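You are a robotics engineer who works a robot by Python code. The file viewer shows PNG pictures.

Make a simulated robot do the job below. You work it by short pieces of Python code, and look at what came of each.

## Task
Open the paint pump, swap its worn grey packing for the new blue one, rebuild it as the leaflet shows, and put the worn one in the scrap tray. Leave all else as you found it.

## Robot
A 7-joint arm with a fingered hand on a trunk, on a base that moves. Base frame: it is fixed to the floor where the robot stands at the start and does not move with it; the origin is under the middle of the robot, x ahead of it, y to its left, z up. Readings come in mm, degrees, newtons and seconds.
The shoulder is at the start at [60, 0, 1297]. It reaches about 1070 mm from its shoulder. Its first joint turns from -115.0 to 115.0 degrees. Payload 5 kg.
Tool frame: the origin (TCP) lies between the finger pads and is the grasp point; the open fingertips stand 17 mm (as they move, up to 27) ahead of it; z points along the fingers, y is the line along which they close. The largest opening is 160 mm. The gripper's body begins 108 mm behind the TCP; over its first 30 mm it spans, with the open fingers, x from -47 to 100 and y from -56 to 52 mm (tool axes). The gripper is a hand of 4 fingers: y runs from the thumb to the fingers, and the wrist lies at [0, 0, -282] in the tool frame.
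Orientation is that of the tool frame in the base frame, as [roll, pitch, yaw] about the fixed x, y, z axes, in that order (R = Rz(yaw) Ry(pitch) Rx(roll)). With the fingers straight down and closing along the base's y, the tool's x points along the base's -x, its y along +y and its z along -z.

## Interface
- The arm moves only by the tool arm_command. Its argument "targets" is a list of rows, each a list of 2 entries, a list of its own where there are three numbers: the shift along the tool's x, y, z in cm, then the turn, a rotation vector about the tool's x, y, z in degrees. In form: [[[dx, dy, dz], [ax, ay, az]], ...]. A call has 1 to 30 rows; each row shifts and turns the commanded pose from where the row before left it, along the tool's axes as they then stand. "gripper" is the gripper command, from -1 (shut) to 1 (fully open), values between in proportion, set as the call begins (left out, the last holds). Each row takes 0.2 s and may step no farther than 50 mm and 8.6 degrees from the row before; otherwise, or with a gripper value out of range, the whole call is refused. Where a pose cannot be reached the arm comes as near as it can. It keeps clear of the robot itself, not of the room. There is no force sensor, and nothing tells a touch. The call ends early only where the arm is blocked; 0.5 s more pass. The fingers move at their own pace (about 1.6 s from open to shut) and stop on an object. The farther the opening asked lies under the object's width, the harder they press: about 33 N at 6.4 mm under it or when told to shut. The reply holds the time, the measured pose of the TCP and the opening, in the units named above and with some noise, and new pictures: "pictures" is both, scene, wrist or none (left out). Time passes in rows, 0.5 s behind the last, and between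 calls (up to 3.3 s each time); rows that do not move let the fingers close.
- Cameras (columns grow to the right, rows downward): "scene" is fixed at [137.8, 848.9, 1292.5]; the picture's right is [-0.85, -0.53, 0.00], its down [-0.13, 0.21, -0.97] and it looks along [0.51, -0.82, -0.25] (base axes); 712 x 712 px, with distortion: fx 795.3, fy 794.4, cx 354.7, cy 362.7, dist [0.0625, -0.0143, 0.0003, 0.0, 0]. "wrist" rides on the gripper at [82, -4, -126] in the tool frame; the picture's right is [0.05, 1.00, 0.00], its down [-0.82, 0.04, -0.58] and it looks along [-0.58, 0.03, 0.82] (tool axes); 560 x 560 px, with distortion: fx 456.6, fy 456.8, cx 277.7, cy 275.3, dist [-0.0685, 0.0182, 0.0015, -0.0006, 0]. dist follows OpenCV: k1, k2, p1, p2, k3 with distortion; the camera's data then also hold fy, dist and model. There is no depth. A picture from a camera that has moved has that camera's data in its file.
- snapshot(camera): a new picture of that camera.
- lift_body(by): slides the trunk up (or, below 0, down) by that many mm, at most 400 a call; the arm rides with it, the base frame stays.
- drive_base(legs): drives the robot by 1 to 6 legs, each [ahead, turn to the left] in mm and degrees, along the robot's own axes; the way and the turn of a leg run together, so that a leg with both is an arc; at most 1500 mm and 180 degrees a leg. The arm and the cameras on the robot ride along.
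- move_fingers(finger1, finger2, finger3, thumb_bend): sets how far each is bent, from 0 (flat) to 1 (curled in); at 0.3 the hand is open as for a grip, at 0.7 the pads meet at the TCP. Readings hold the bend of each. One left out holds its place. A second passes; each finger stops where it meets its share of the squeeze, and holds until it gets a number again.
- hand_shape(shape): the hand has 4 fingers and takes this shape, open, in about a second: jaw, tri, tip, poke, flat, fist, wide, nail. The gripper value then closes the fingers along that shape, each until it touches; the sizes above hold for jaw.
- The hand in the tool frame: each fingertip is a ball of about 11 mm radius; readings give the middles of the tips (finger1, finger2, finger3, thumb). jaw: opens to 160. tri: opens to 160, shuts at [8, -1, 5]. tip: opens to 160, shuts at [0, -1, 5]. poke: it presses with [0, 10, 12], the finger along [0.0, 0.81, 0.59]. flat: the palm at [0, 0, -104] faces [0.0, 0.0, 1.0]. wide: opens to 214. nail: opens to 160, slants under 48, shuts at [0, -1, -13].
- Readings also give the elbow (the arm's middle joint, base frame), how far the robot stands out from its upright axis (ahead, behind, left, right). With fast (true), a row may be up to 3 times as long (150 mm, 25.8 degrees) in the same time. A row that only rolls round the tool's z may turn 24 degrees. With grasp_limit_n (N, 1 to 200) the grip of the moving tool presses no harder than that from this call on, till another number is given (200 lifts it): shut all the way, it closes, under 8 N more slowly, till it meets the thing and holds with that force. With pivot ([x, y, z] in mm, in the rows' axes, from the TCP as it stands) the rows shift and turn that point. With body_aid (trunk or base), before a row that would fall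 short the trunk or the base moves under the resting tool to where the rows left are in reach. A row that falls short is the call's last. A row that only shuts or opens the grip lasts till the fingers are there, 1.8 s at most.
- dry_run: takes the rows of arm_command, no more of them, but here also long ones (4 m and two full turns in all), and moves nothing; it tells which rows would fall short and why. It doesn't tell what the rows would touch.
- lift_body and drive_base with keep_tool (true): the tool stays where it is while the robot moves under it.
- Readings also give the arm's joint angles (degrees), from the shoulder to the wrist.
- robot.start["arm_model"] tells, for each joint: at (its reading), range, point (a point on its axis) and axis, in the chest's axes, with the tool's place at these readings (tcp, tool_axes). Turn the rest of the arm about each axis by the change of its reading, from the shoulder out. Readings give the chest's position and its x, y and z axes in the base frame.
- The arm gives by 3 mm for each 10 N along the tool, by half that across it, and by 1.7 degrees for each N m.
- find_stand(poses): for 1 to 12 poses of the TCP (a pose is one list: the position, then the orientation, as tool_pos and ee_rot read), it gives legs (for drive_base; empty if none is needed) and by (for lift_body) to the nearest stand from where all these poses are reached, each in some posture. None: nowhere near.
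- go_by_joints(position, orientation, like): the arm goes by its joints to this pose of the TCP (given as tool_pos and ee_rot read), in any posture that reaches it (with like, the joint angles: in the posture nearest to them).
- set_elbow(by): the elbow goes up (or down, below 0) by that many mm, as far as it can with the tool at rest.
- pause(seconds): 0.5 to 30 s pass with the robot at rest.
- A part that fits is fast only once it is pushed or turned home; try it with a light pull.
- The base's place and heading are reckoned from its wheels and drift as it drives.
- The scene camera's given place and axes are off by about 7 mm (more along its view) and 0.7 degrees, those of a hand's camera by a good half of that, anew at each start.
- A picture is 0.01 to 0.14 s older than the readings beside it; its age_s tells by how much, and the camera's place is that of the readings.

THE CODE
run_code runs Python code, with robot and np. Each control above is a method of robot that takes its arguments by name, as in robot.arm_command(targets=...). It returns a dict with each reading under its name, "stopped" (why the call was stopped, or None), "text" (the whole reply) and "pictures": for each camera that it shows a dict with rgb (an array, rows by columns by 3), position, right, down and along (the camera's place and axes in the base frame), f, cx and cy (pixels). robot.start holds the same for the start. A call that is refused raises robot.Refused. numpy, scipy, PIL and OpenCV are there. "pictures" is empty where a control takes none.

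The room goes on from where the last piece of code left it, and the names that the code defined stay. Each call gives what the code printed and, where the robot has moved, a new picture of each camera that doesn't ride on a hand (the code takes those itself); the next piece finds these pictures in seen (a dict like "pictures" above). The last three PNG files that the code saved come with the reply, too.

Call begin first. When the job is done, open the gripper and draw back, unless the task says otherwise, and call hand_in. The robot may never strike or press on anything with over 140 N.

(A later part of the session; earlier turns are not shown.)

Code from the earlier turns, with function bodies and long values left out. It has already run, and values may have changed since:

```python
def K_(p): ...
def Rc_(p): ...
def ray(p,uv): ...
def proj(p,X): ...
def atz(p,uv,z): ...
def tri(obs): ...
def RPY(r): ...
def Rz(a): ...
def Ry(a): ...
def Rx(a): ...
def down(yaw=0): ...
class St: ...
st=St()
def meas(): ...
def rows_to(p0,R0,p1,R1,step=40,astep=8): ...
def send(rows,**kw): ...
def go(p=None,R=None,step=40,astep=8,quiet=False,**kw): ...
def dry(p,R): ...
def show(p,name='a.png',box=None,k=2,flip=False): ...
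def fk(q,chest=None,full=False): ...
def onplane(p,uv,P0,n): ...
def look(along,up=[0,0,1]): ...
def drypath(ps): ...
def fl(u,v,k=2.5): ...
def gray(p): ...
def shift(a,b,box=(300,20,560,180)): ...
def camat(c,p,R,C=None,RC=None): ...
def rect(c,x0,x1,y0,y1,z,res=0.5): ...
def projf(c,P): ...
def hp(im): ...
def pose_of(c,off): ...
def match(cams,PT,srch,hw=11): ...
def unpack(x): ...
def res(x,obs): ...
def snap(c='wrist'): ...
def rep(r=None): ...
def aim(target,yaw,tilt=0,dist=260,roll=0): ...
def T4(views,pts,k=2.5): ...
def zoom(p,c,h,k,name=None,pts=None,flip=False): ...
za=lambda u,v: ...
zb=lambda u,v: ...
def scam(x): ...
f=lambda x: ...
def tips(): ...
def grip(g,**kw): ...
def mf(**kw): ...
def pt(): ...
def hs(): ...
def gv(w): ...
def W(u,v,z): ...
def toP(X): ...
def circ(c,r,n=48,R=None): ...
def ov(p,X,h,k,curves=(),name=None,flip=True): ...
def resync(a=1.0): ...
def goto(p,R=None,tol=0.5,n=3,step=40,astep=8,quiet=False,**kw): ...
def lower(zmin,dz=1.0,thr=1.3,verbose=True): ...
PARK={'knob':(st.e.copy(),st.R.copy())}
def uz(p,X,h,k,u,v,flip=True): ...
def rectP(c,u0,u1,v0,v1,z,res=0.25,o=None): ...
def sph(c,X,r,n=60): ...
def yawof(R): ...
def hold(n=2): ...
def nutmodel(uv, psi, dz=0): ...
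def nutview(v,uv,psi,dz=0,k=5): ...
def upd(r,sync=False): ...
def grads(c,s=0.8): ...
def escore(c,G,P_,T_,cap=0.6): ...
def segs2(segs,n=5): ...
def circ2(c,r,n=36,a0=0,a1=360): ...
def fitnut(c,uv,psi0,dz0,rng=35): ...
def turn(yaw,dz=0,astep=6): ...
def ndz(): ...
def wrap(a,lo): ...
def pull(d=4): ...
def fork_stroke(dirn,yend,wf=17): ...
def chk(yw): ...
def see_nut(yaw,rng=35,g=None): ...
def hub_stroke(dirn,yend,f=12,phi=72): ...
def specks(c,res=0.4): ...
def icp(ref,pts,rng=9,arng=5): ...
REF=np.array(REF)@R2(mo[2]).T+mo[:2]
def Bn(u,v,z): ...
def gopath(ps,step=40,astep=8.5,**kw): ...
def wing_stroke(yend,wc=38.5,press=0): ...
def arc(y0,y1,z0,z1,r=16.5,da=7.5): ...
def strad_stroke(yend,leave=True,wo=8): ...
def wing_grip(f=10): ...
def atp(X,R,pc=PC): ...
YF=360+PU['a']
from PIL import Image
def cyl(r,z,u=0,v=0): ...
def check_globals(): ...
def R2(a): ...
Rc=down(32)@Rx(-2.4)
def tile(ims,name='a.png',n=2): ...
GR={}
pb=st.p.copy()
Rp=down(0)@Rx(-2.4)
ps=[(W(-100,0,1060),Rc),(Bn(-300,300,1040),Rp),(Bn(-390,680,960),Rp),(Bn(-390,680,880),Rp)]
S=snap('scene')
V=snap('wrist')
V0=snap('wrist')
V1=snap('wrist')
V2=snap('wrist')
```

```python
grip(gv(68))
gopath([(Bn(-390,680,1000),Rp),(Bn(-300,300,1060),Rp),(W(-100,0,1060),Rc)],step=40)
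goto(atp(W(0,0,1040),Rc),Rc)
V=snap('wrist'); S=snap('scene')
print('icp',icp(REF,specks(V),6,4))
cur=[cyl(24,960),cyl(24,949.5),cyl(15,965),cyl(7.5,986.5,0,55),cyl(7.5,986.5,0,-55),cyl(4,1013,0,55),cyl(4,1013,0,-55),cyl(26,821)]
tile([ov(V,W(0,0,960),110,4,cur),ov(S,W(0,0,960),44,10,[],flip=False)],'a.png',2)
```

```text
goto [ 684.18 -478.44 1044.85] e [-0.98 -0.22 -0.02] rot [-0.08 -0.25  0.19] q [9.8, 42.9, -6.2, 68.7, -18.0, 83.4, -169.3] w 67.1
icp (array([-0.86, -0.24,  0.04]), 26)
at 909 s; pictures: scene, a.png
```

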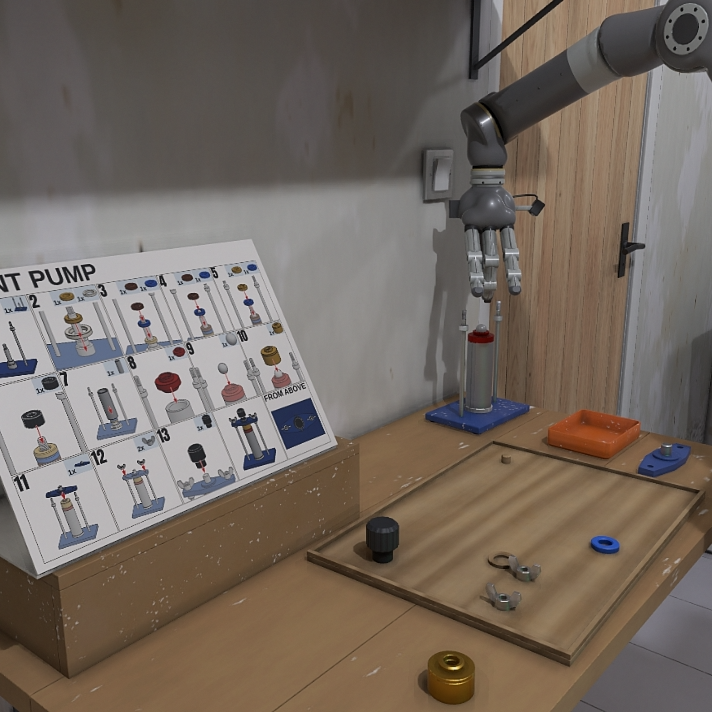

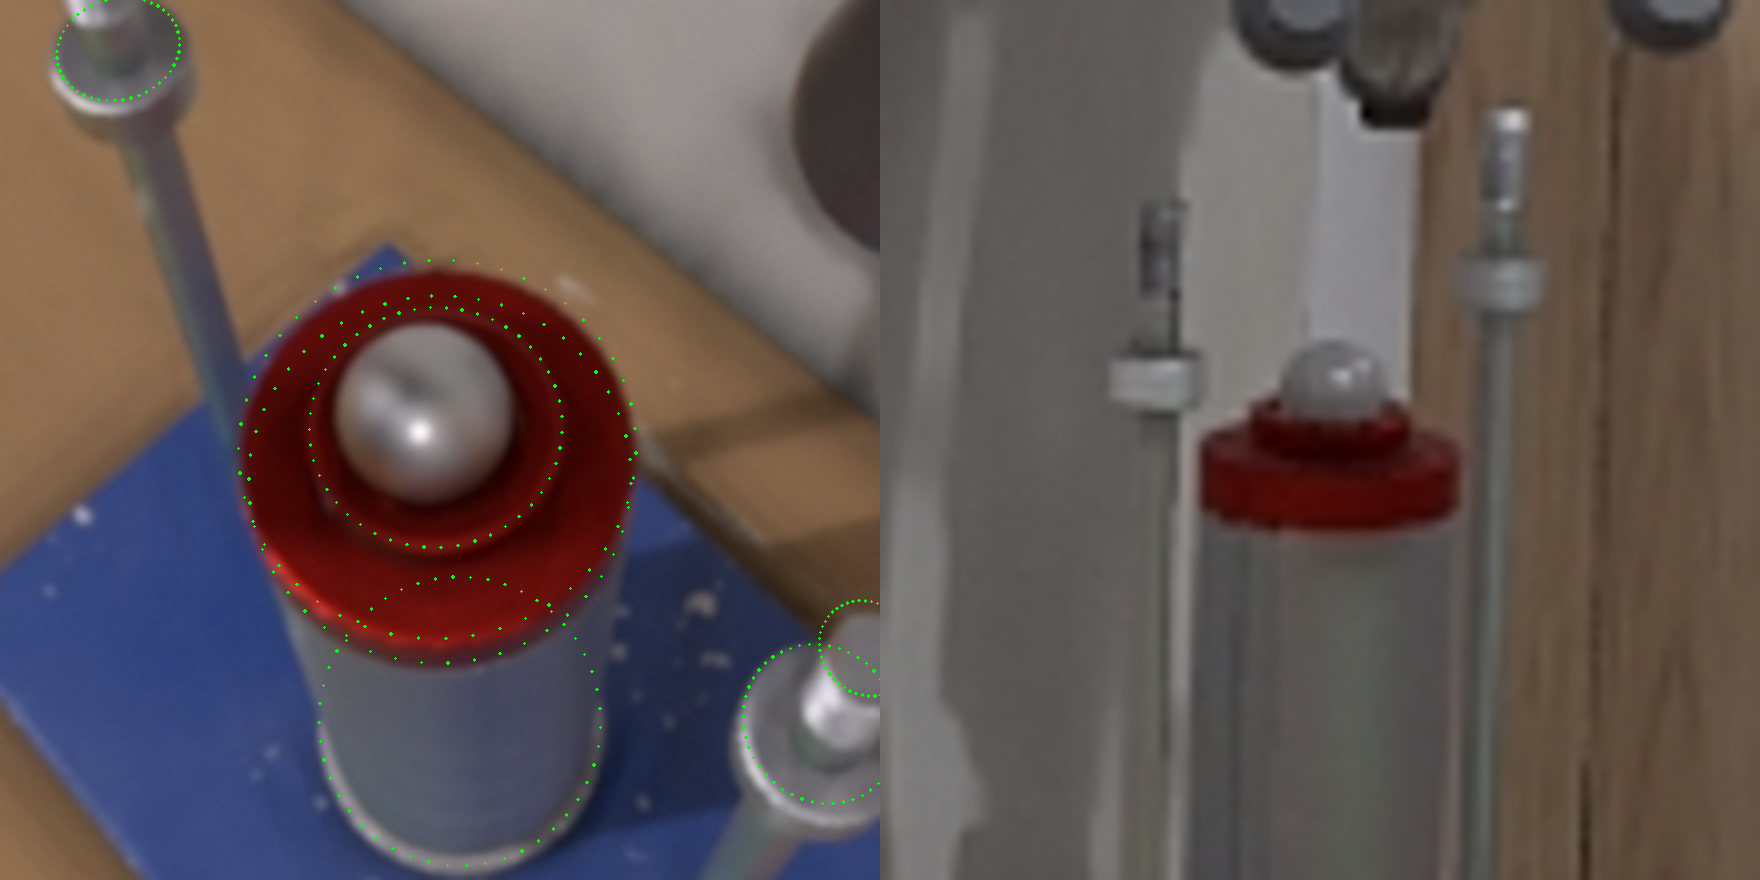

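```python
goto(atp(W(0,0,975),Rc),Rc,step=20)
goto(atp(W(0,0,950),Rc),Rc,step=10)
goto(atp(W(0,0,934),Rc),Rc,step=8)
V=snap('wrist'); S=snap('scene'); print(tips())
tile([ov(V,W(0,0,950),270,1.6,cur),ov(S,W(0,0,990),72,6,[],flip=False)],'a.png',2)
```

```text
goto [ 684.18 -478.44  979.85] e [-0.1   0.64 -0.85] rot [-0.04 -0.16  0.19] q [10.4, 46.7, -4.9, 71.9, -15.2, 74.7, -166.1] w 67.1
goto [ 684.18 -478.44  954.85] e [ 0.08  0.21 -0.16] rot [-0.08 -0.27  0.2 ] q [10.7, 48.3, -4.4, 72.7, -14.3, 71.5, -165.0] w 67.1
goto [ 684.18 -478.44  938.85] e [-0.69 -0.09 -0.52] rot [-0.07 -0.25  0.22] q [10.9, 49.5, -4.1, 73.1, -13.8, 69.6, -164.4] w 67.1
[[ 31.  125.1 -14.6]
 [ -0.1  45.2   6.1]
 [-29.6 122.  -12.1]
 [  0.4 -46.1   4.2]]
Traceback (most recent call last):
  File "code92", line 5, in <module>
    tile([ov(V,W(0,0,950),270,1.6,cur),ov(S,W(0,0,990),72,6,[],flip=False)],'a.png',2)
          ~~^^^^^^^^^^^^^^^^^^^^^^^^^^
  File "code32", line 14, in ov
    return zoom(p,projf(p,X),h,k,name,pts,flip)
  File "code28", line 9, in zoom
    im=Image.fromarray(p['rgb']).crop((x0,y0,x0+2*h,y0+2*h)).resize((2*h*k,2*h*k),Image.BICUBIC)
TypeError: 'float' object cannot be interpreted as an integer
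at 916 s; pictures: scene
```

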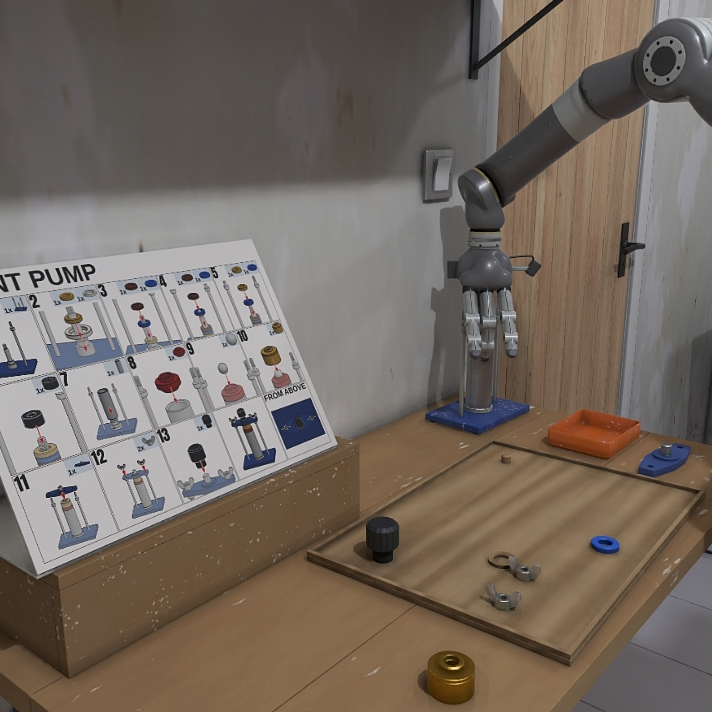

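```python
tile([ov(V,W(0,0,950),220,2,cur),ov(S,W(0,0,990),72,6,[],flip=False)],'a.png',2)
```

```text
at 916 s; pictures: a.png
```

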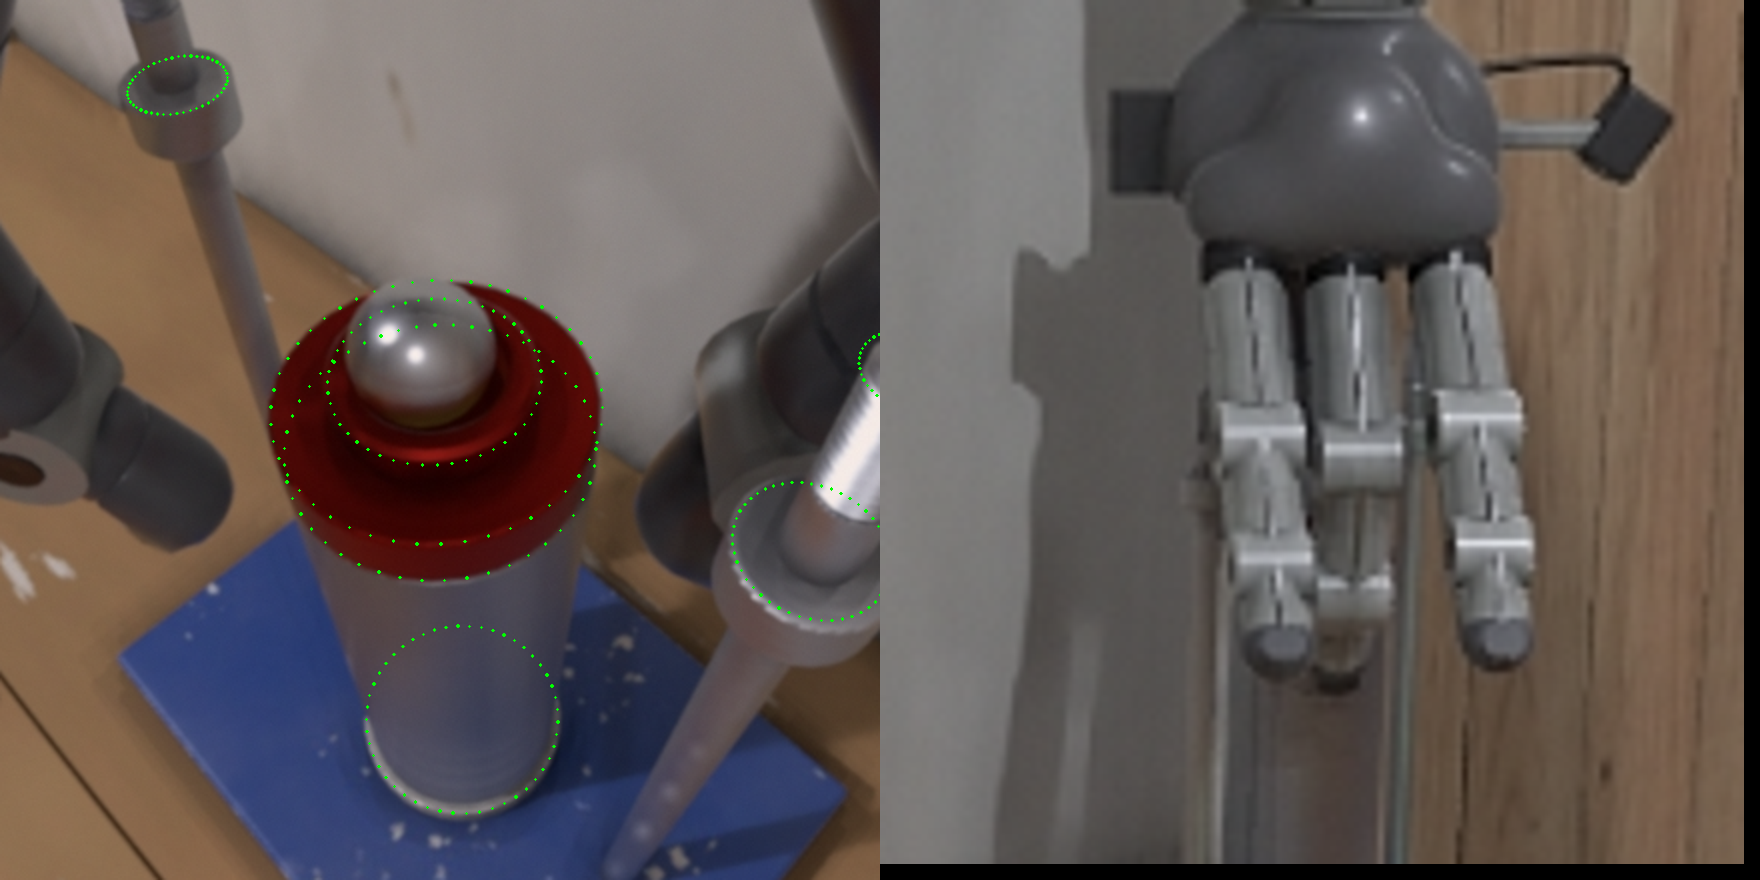

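```python
goto(atp(W(0,0,934),Rc),Rc,tol=0.3)
grip(-1,grasp_limit_n=8); hold(3); rep()
grip(-1,grasp_limit_n=25); hold(3); rep(); print(tips())
V_cyl_seat=snap('wrist'); GR['cyl']=(st.e.copy(),st.eR.copy(),st.p.copy(),Rc.copy())
pb=st.p.copy(); ims=[ov(V_cyl_seat,W(0,0,920),150,3,cur)]; ims2=[ov(snap('scene'),W(0,0,840),50,9,[],flip=False)]
for dz in [3,7]:
    go(pb+np.array([0,0,dz]),Rc,step=2)
    V=snap('wrist'); ims.append(ov(V,W(0,0,920+dz),150,3,[cyl(24,960+dz),cyl(26,821)]))
    ims2.append(ov(snap('scene'),W(0,0,840),50,9,[],flip=False))
tile(ims+ims2,'a.png',3)
```

```text
goto [ 684.18 -478.44  938.85] e [ 0.47 -0.37  0.11] rot [-0.07 -0.19  0.17] q [10.9, 49.6, -4.1, 72.8, -13.9, 69.9, -164.4] w 67.1
t 919.9 est [ 684.64 -479.01  937.99] err [ 0.46 -0.57 -0.86] [-0.08 -0.17  0.2 ] w 40.6 q [10.9, 49.7, -4.1, 72.8, -13.9, 69.8, -164.4] elbz 1397.6 
t 921.3 est [ 684.72 -478.36  937.66] err [ 0.54  0.08 -1.18] [-0.08 -0.17  0.2 ] w 39.6 q [10.9, 49.7, -4.1, 72.8, -13.9, 69.8, -164.4] elbz 1397.6 
[[ 29.9  95.1   3.7]
 [  0.7  30.3   5.7]
 [-30.   95.3   5.1]
 [ -0.7 -31.8   3.9]]
t 922.0 est [ 685.1  -478.74  939.61] err [ 0.92 -0.29 -2.24] [-0.1  -0.19  0.25] w 39.6 q [10.9, 49.6, -4.1, 72.7, -14.0, 70.0, -164.5] elbz 1396.7 
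t 922.8 est [ 684.76 -478.42  943.46] err [ 0.58  0.03 -2.38] [-0.03 -0.12  0.19] w 36.7 q [10.9, 49.3, -4.1, 72.6, -14.2, 70.6, -164.6] elbz 1398.8
at 923 s; pictures: scene, a.png
```

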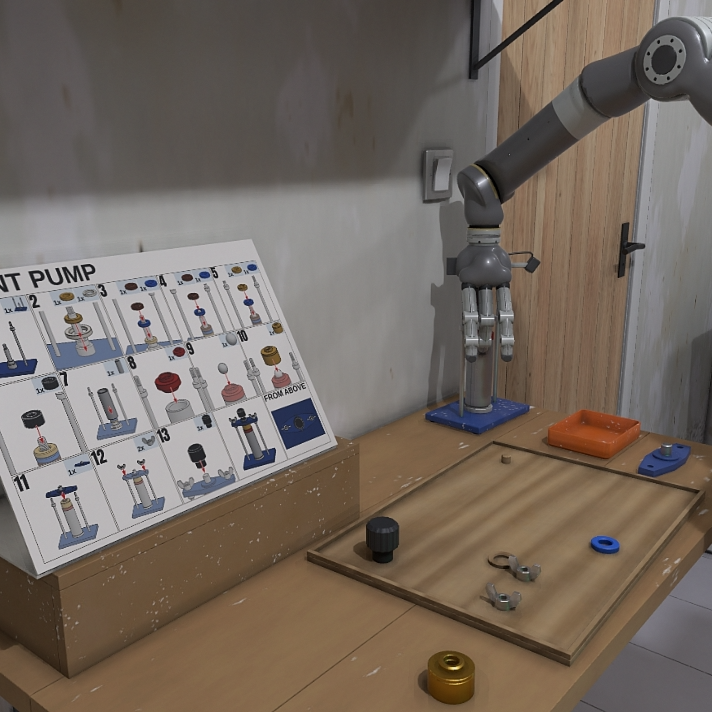

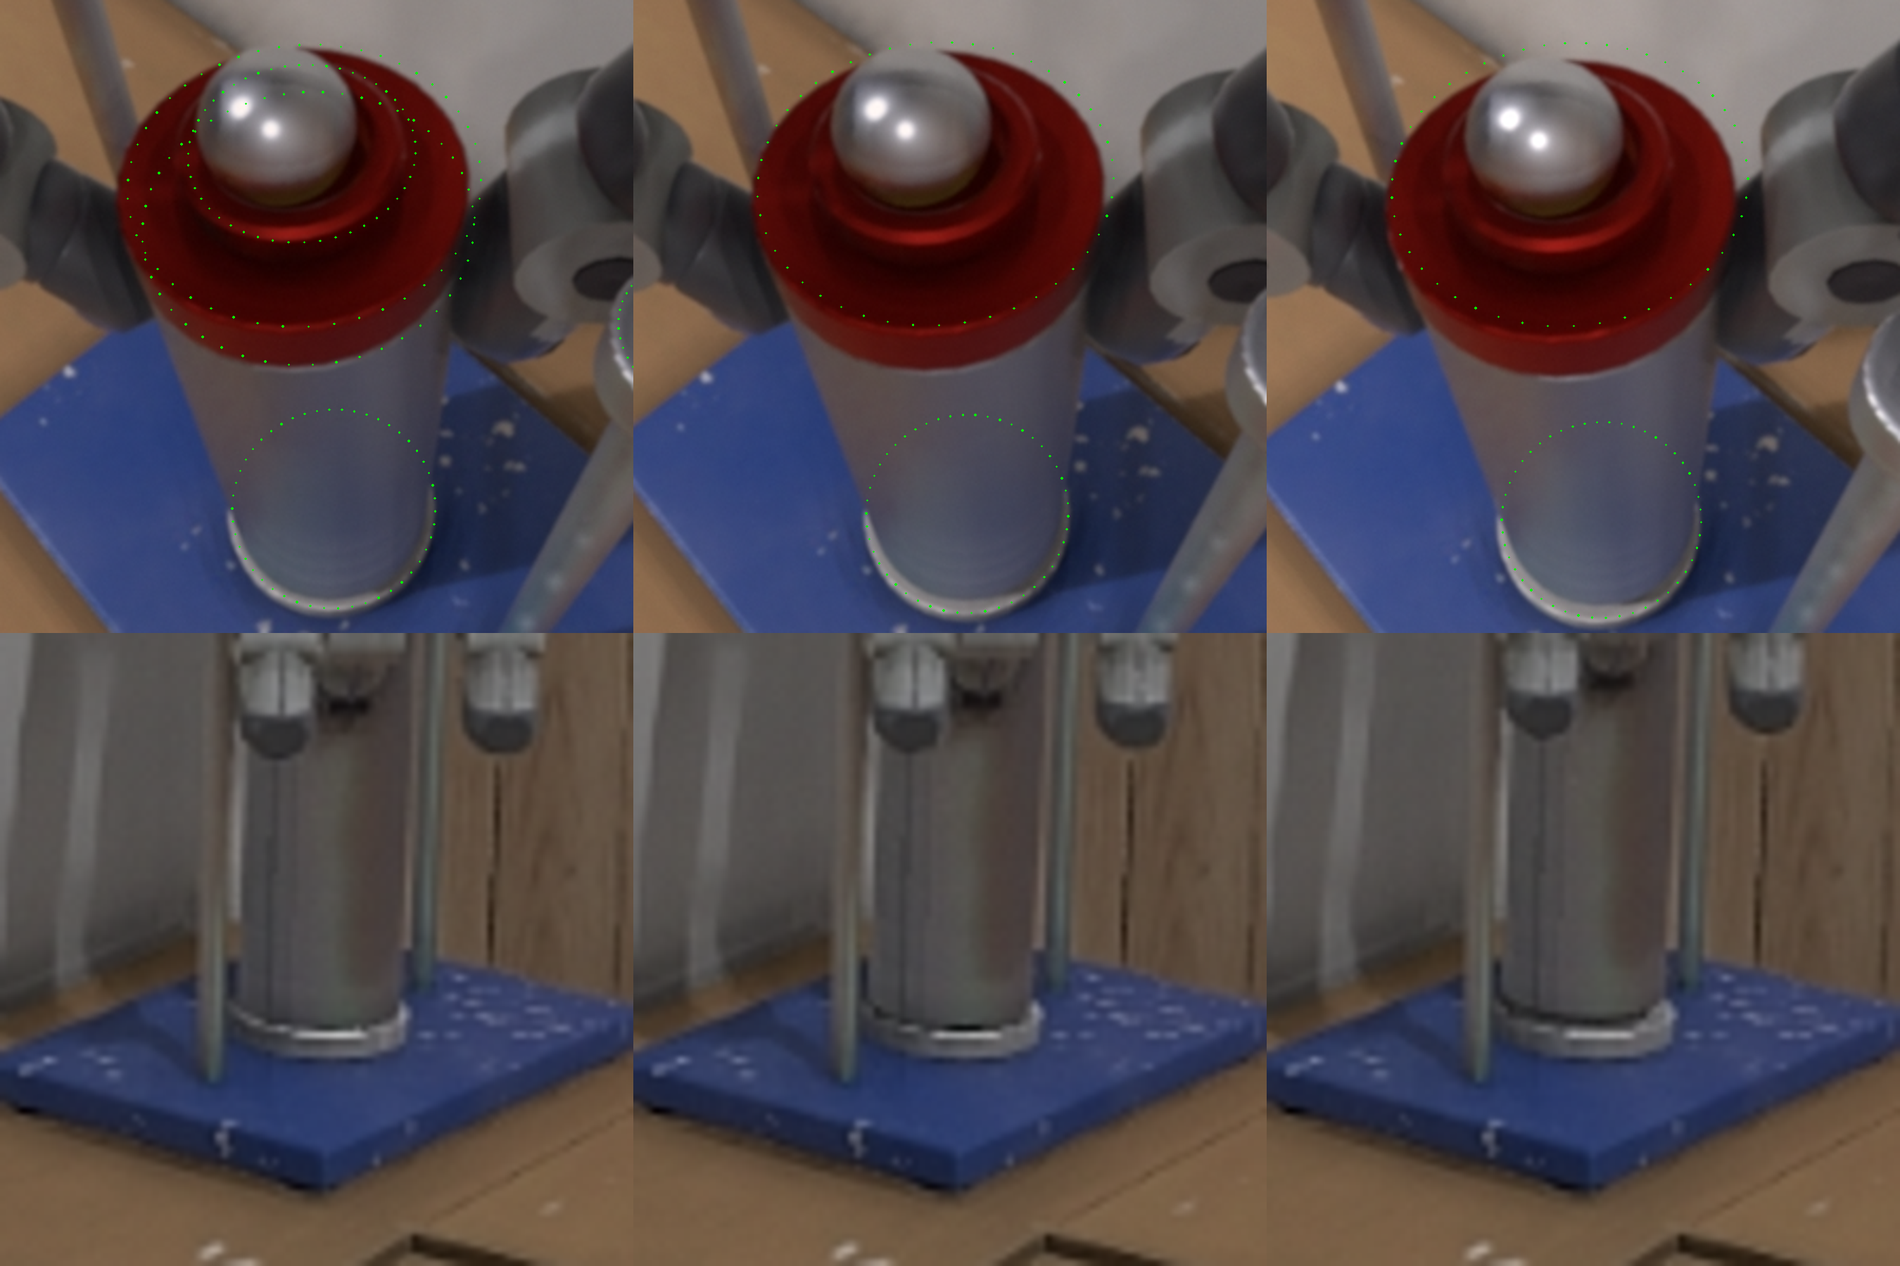

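```python
ims=[]
for i in range(3):
    hold(5); rep(); print(tips()[[1,3]], st.last.get('finger_bends',None))
    V=snap('wrist'); ims.append(zoom(V,(290,275),150,4,flip=True))
print([k for k in st.last.keys()])
ims.insert(0,zoom(V_cyl_seat,(290,275),150,4,flip=True))
tile([ims[0],ims[3]],'a.png',2)
```

```text
t 923.9 est [ 685.   -478.65  943.43] err [ 0.82 -0.21 -2.42] [-0.1  -0.18  0.22] w 36.2 q [10.9, 49.3, -4.1, 72.6, -14.2, 70.5, -164.6] elbz 1398.8 
[[ -0.8  26.8   5.1]
 [ -0.6 -28.6   3. ]] None
t 925.0 est [ 685.   -478.68  943.43] err [ 0.82 -0.23 -2.42] [-0.1  -0.18  0.22] w 36.2 q [10.9, 49.3, -4.1, 72.6, -14.2, 70.5, -164.6] elbz 1398.8 
[[ -0.8  26.8   5.1]
 [ -0.6 -28.6   3. ]] None
t 926.1 est [ 685.   -478.65  943.43] err [ 0.82 -0.21 -2.42] [-0.1  -0.18  0.22] w 36.2 q [10.9, 49.3, -4.1, 72.6, -14.2, 70.5, -164.6] elbz 1398.8 
[[ -0.8  26.8   5.1]
 [ -0.6 -28.6   3. ]] None
['stopped', 'text', 'time', 'tool_pos', 'ee_rot', 'width', 'shape', 'bend', 'fingertips', 'joint angles', 'elbow', "joints allow a turn about the tool's z of", 'trunk travel left (down, up)', 'robot x, y, heading', 'stands out', 'chest position', 'chest axes', 'pictures']
at 926 s; pictures: scene, a.png
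```

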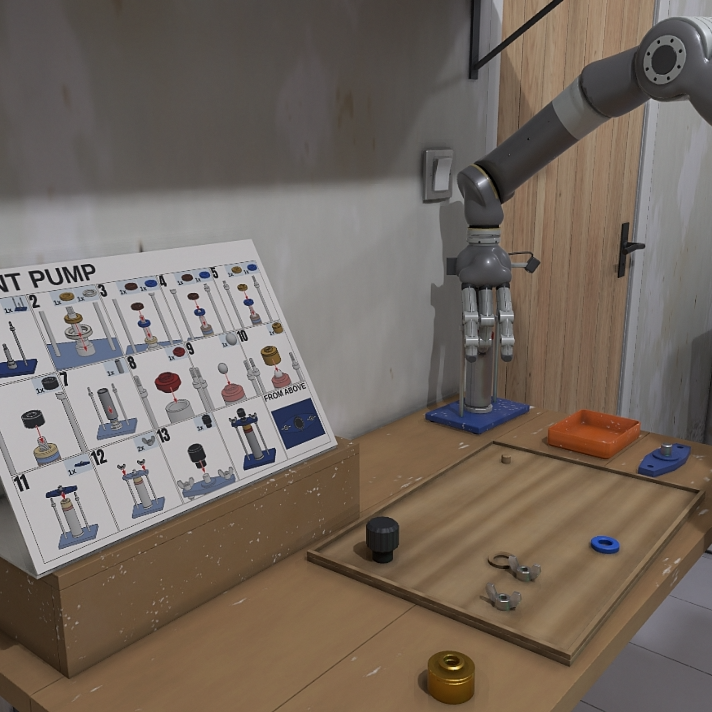

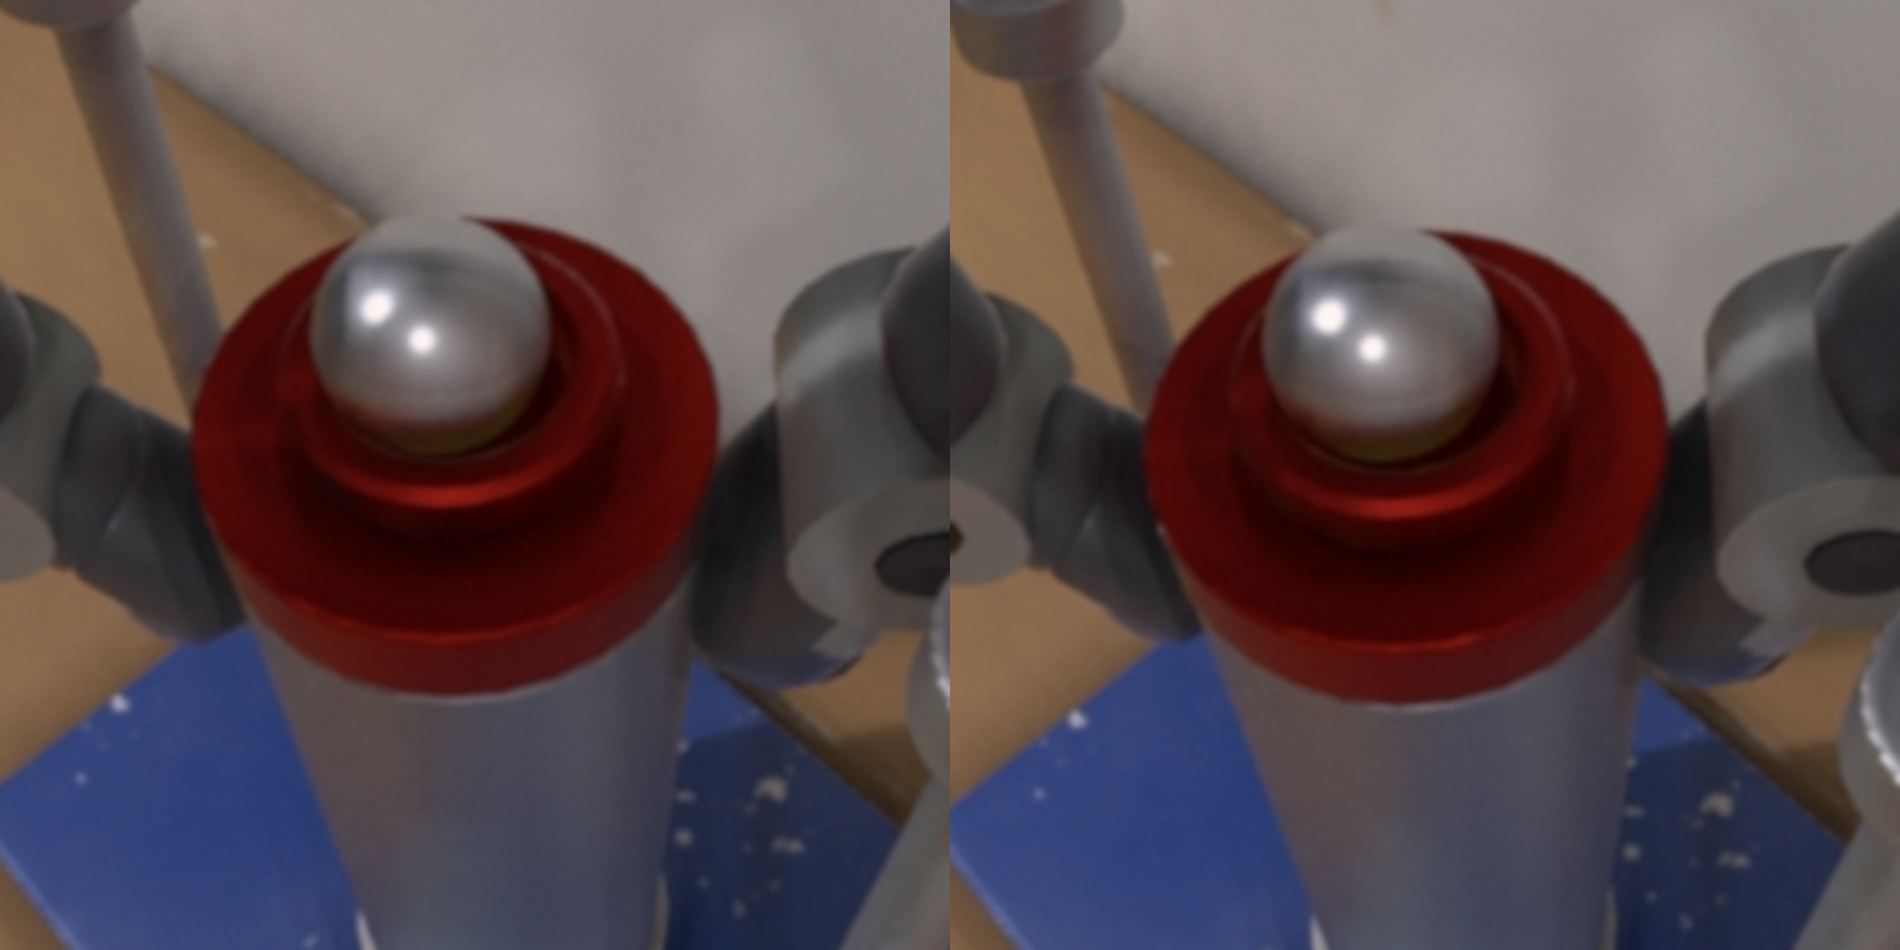

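```python
ims=[];ims2=[]
for dz in [20,40,60,80]:
    go(pb+np.array([-0.4,0.2,dz]),Rc,step=4)
    V=snap('wrist'); ims.append(ov(V,W(0,0,900+dz),160,3,[cyl(24,960+dz),cyl(26,821)]))
    ims2.append(ov(snap('scene'),W(0,0,870),60,8,[],flip=False))
    if abs(st.e[2]-st.p[2])>5: print('stuck?'); break
tile(ims+ims2,'a.png',len(ims))
```

```text
t 927.3 est [ 684.2  -478.25  956.62] err [ 0.41 -0.01 -2.22] [-0.11 -0.23  0.17] w 35.4 q [10.9, 48.2, -4.1, 72.6, -14.7, 71.8, -164.9] elbz 1404.3 
t 928.5 est [ 684.17 -478.17  979.12] err [0.39 0.07 0.27] [-0.13 -0.23  0.17] w 35.4 q [10.9, 46.6, -4.1, 72.0, -15.8, 74.4, -165.6] elbz 1414.6 
t 929.8 est [ 683.74 -477.81  998.65] err [-0.04  0.43 -0.2 ] [-0.09 -0.25  0.16] w 35.4 q [10.9, 45.3, -4.1, 71.3, -16.8, 76.9, -166.3] elbz 1423.4 
t 931.3 est [ 684.89 -478.96 1019.77] err [ 1.11 -0.71  0.93] [-0.05 -0.19  0.21] w 9.2 q [9.8, 44.4, -6.1, 69.8, -16.6, 80.2, -168.3] elbz 1426.2
at 932 s; pictures: scene, a.png
```

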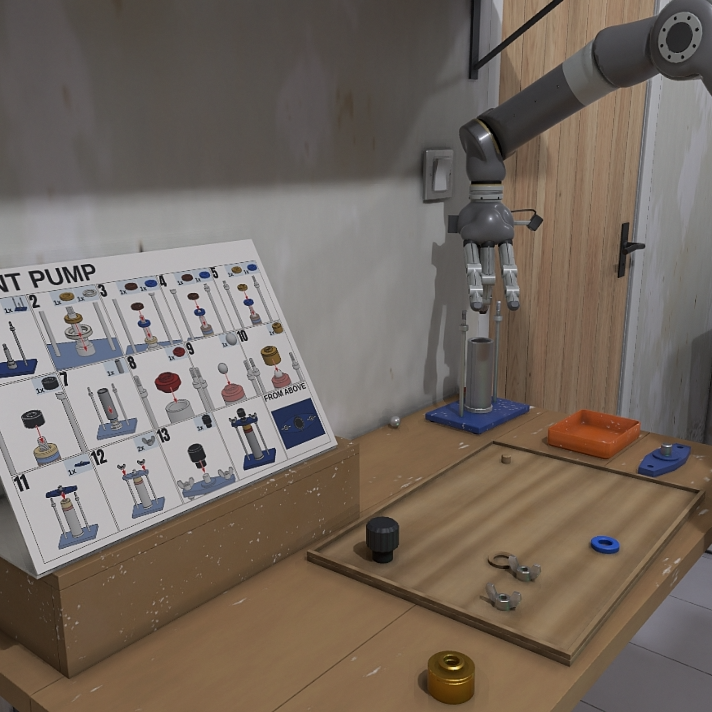

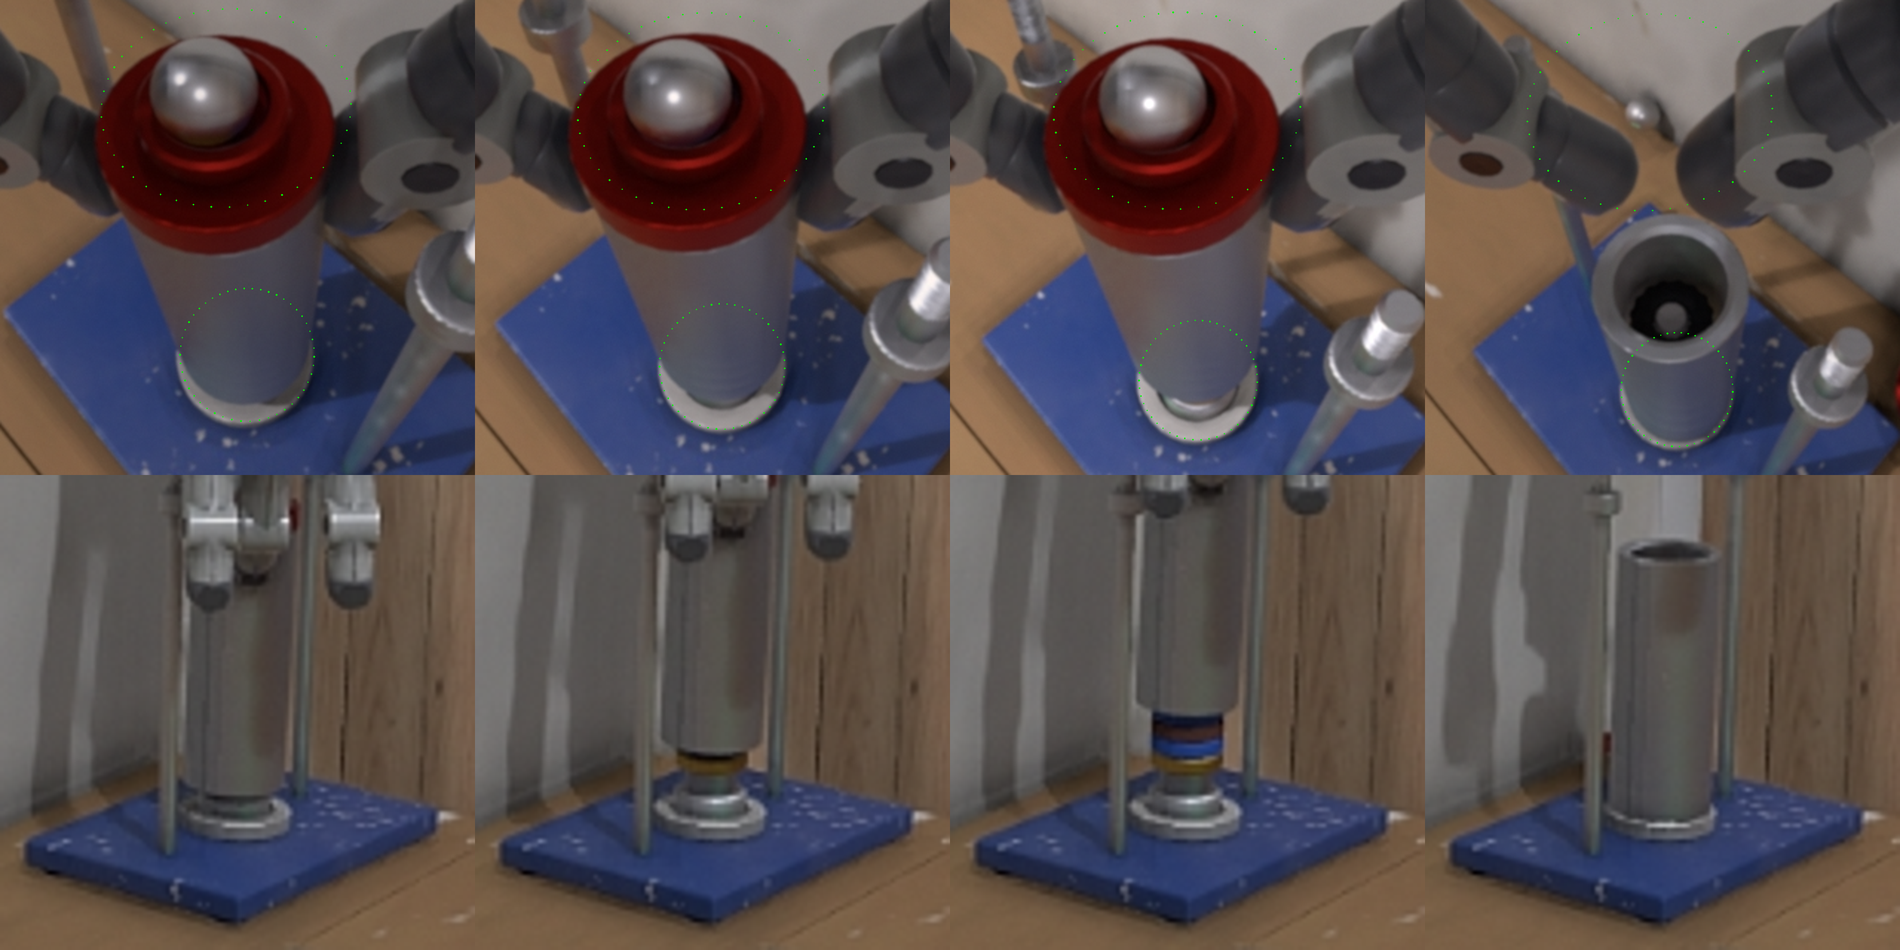

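```python
S1=snap('scene'); V1=snap('wrist')
hold(3)
S2=snap('scene'); V2=snap('wrist')
tile([ov(S1,W(0,60,850),110,4,[],flip=False),ov(S2,W(0,60,850),110,4,[],flip=False)],'a.png',2)
tile([zoom(V1,(280,280),280,2,flip=True),zoom(V2,(280,280),280,2,flip=True)],'b.png',2)
```

```text
at 934 s; pictures: scene, a.png, b.png
```

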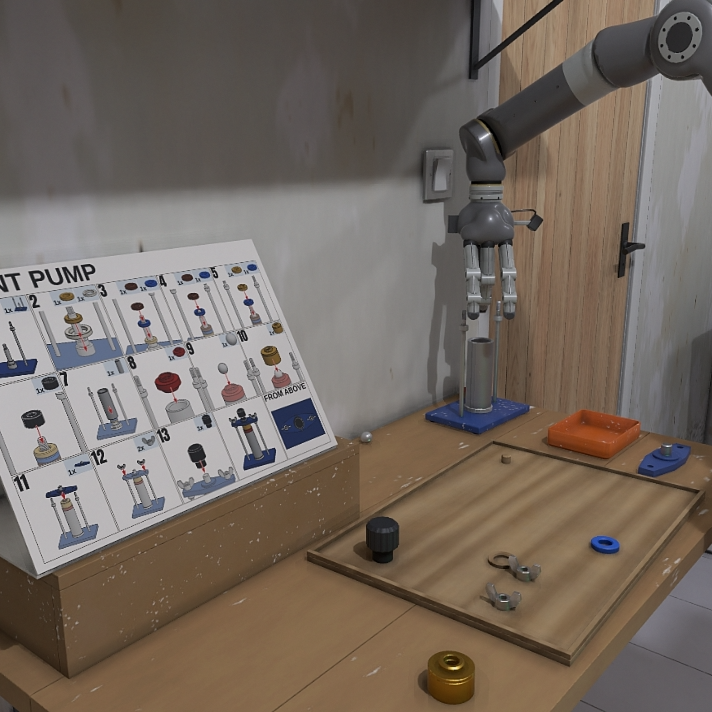

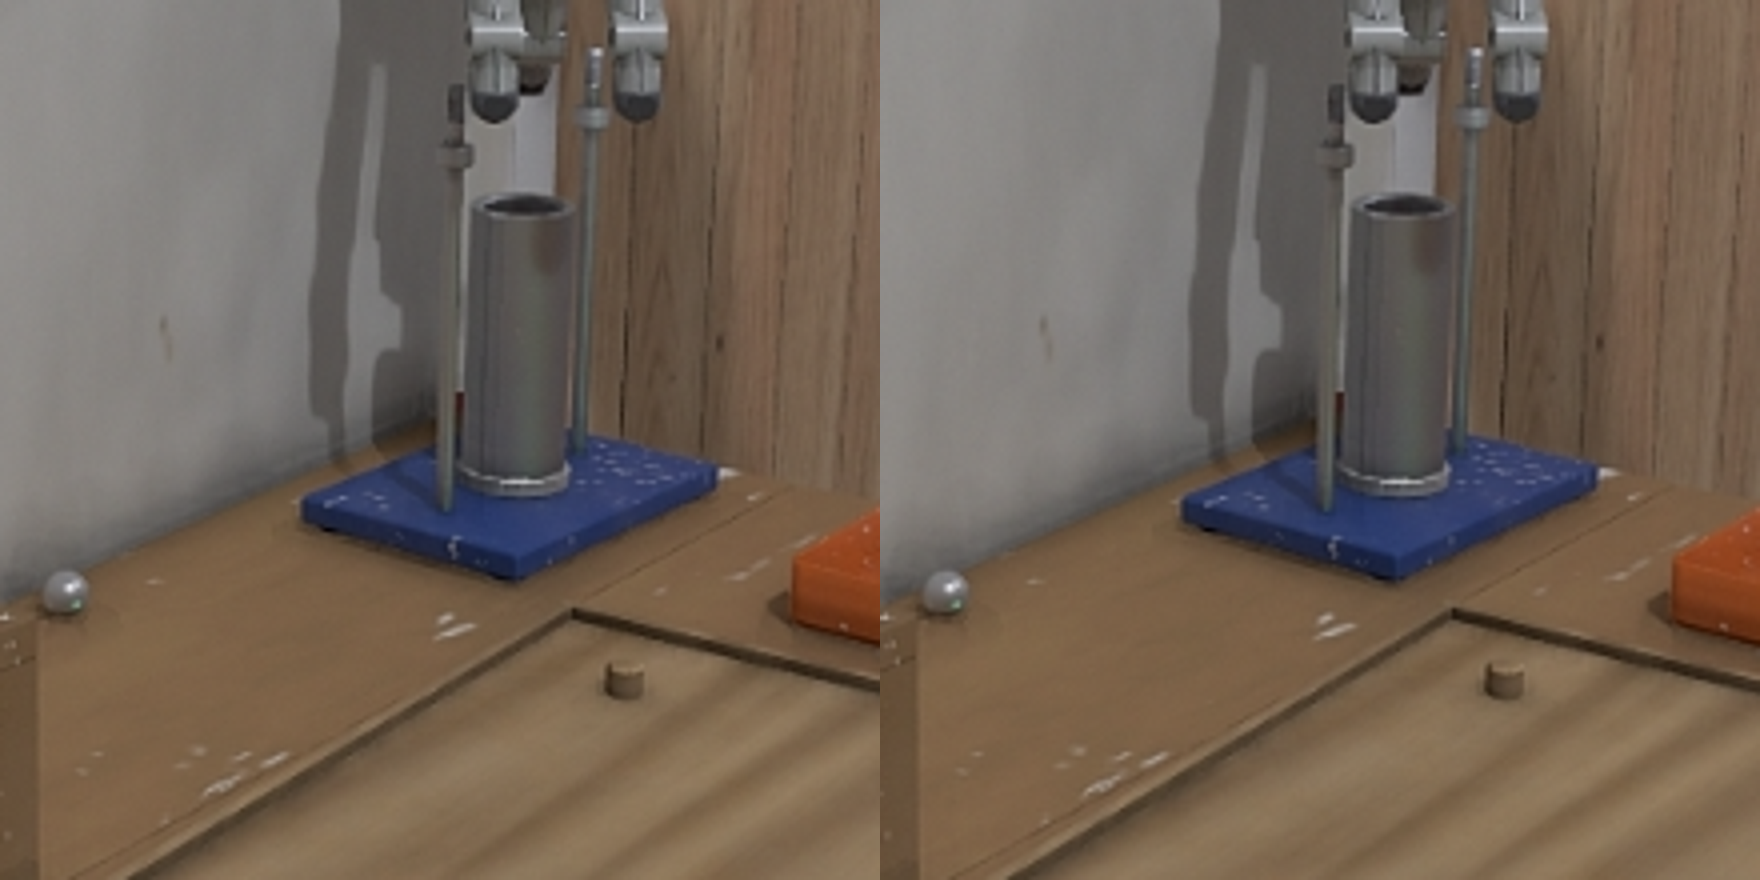

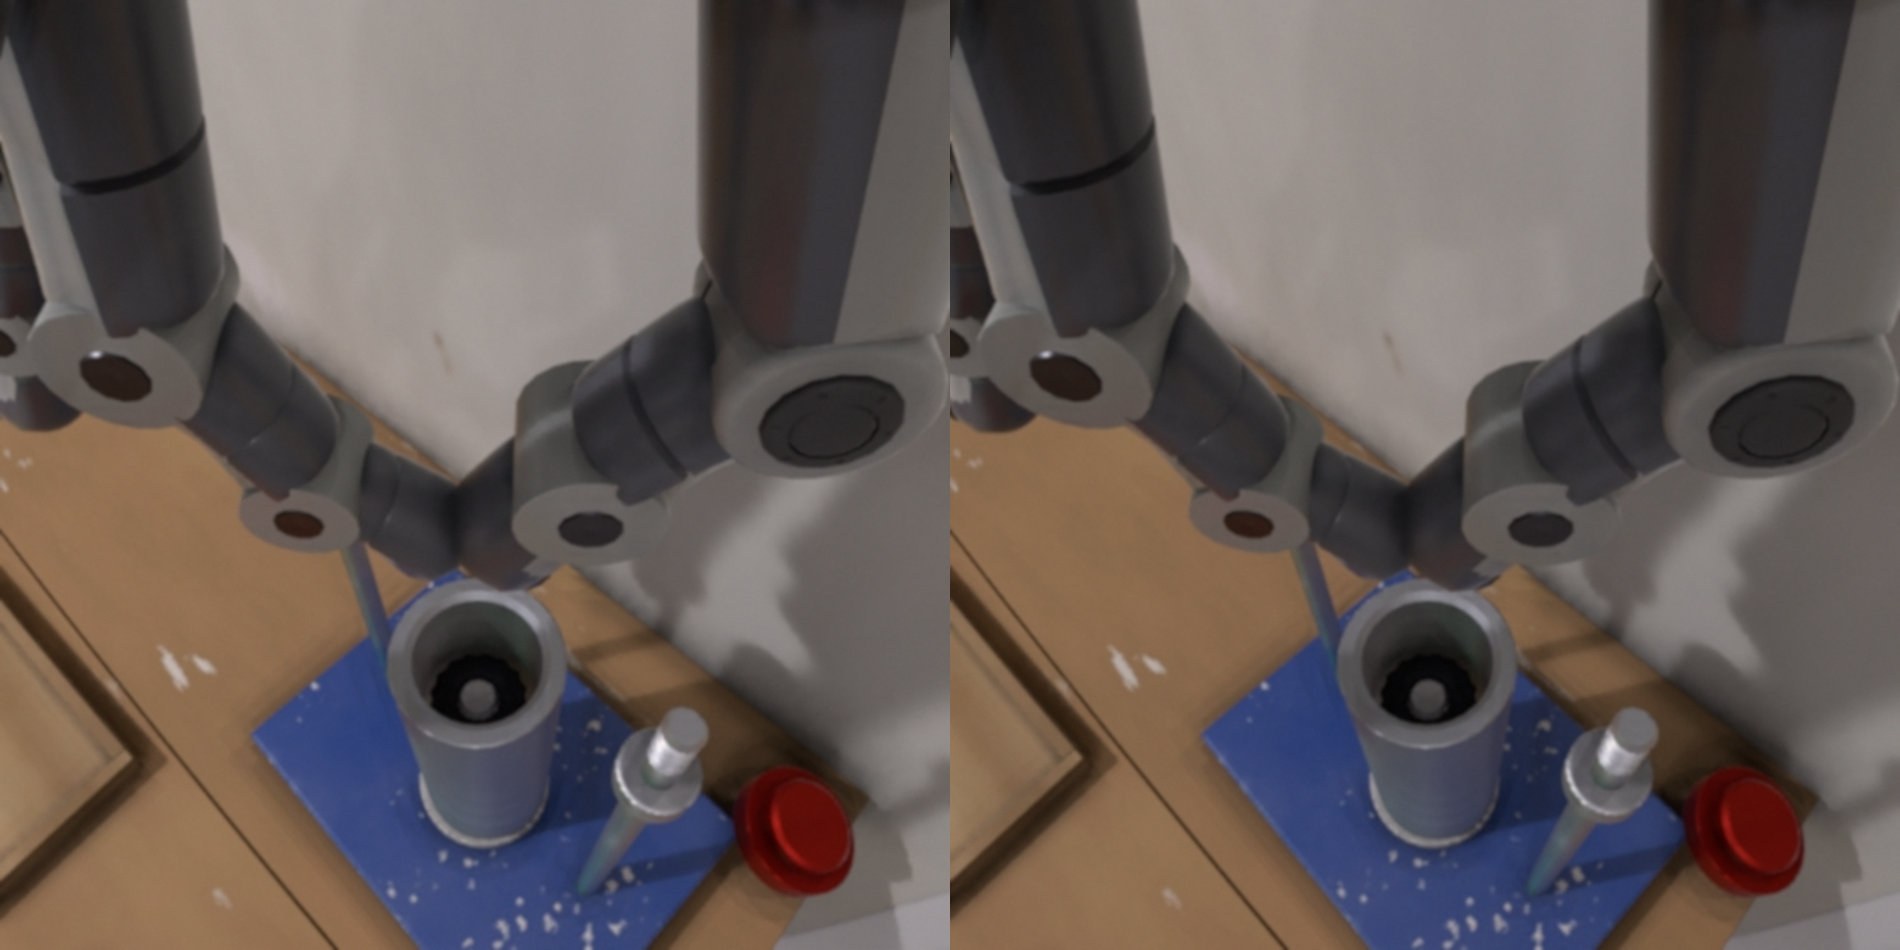

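```python
V_drop=V2
print('icp',icp(REF,specks(V2),6,4))
print('ball scene',toP(atz(S2,(366,437),810)))
sx=np.array([560-(795/950*560),560-(830/950*560)])
Xs=atz(V2,sx,815); print('seat',toP(Xs))
grip(gv(120),grasp_limit_n=25)
go(W(-30,0,1080),Rc)
pa,Ra=aim(Xs,YF,tilt=0,dist=330); print(toP(pa))
go(W(-120,-60,1080),down(YF))
goto(W(-60,-100,1060),down(YF))
Vs1=snap('wrist')
tile([zoom(Vs1,(280,280),280,2,flip=True),ov(Vs1,Xs,70,8)],'a.png',2)
```

```text
icp (array([-0.69, -0.02,  0.03]), 26)
ball scene [ 65.52 241.55 810.  ]
seat [  74.63 -100.62  815.  ]
t 936.6 est [ 654.04 -474.44 1079.68] err [-1.25 -1.   -0.32] [-0.13 -0.43  0.2 ] w 120.3 q [10.1, 36.4, -6.1, 74.6, -18.8, 83.9, -169.9] elbz 1465.4 
[ -33.07 -101.2   959.72]
t 938.3 est [ 555.4  -514.75 1078.77] err [ 0.09 -0.02 -1.23] [ 0.06 -0.14  0.13] w 120.3 q [8.3, 25.0, -16.0, 94.1, -12.5, 72.8, -132.2] elbz 1512.4 
goto [ 606.36 -565.66 1060.  ] e [0.2  0.18 0.28] rot [ 0.01 -0.16  0.22] q [11.6, 36.1, -16.7, 79.5, -11.1, 77.7, -137.1] w 120.4
at 940 s; pictures: scene, a.png
```

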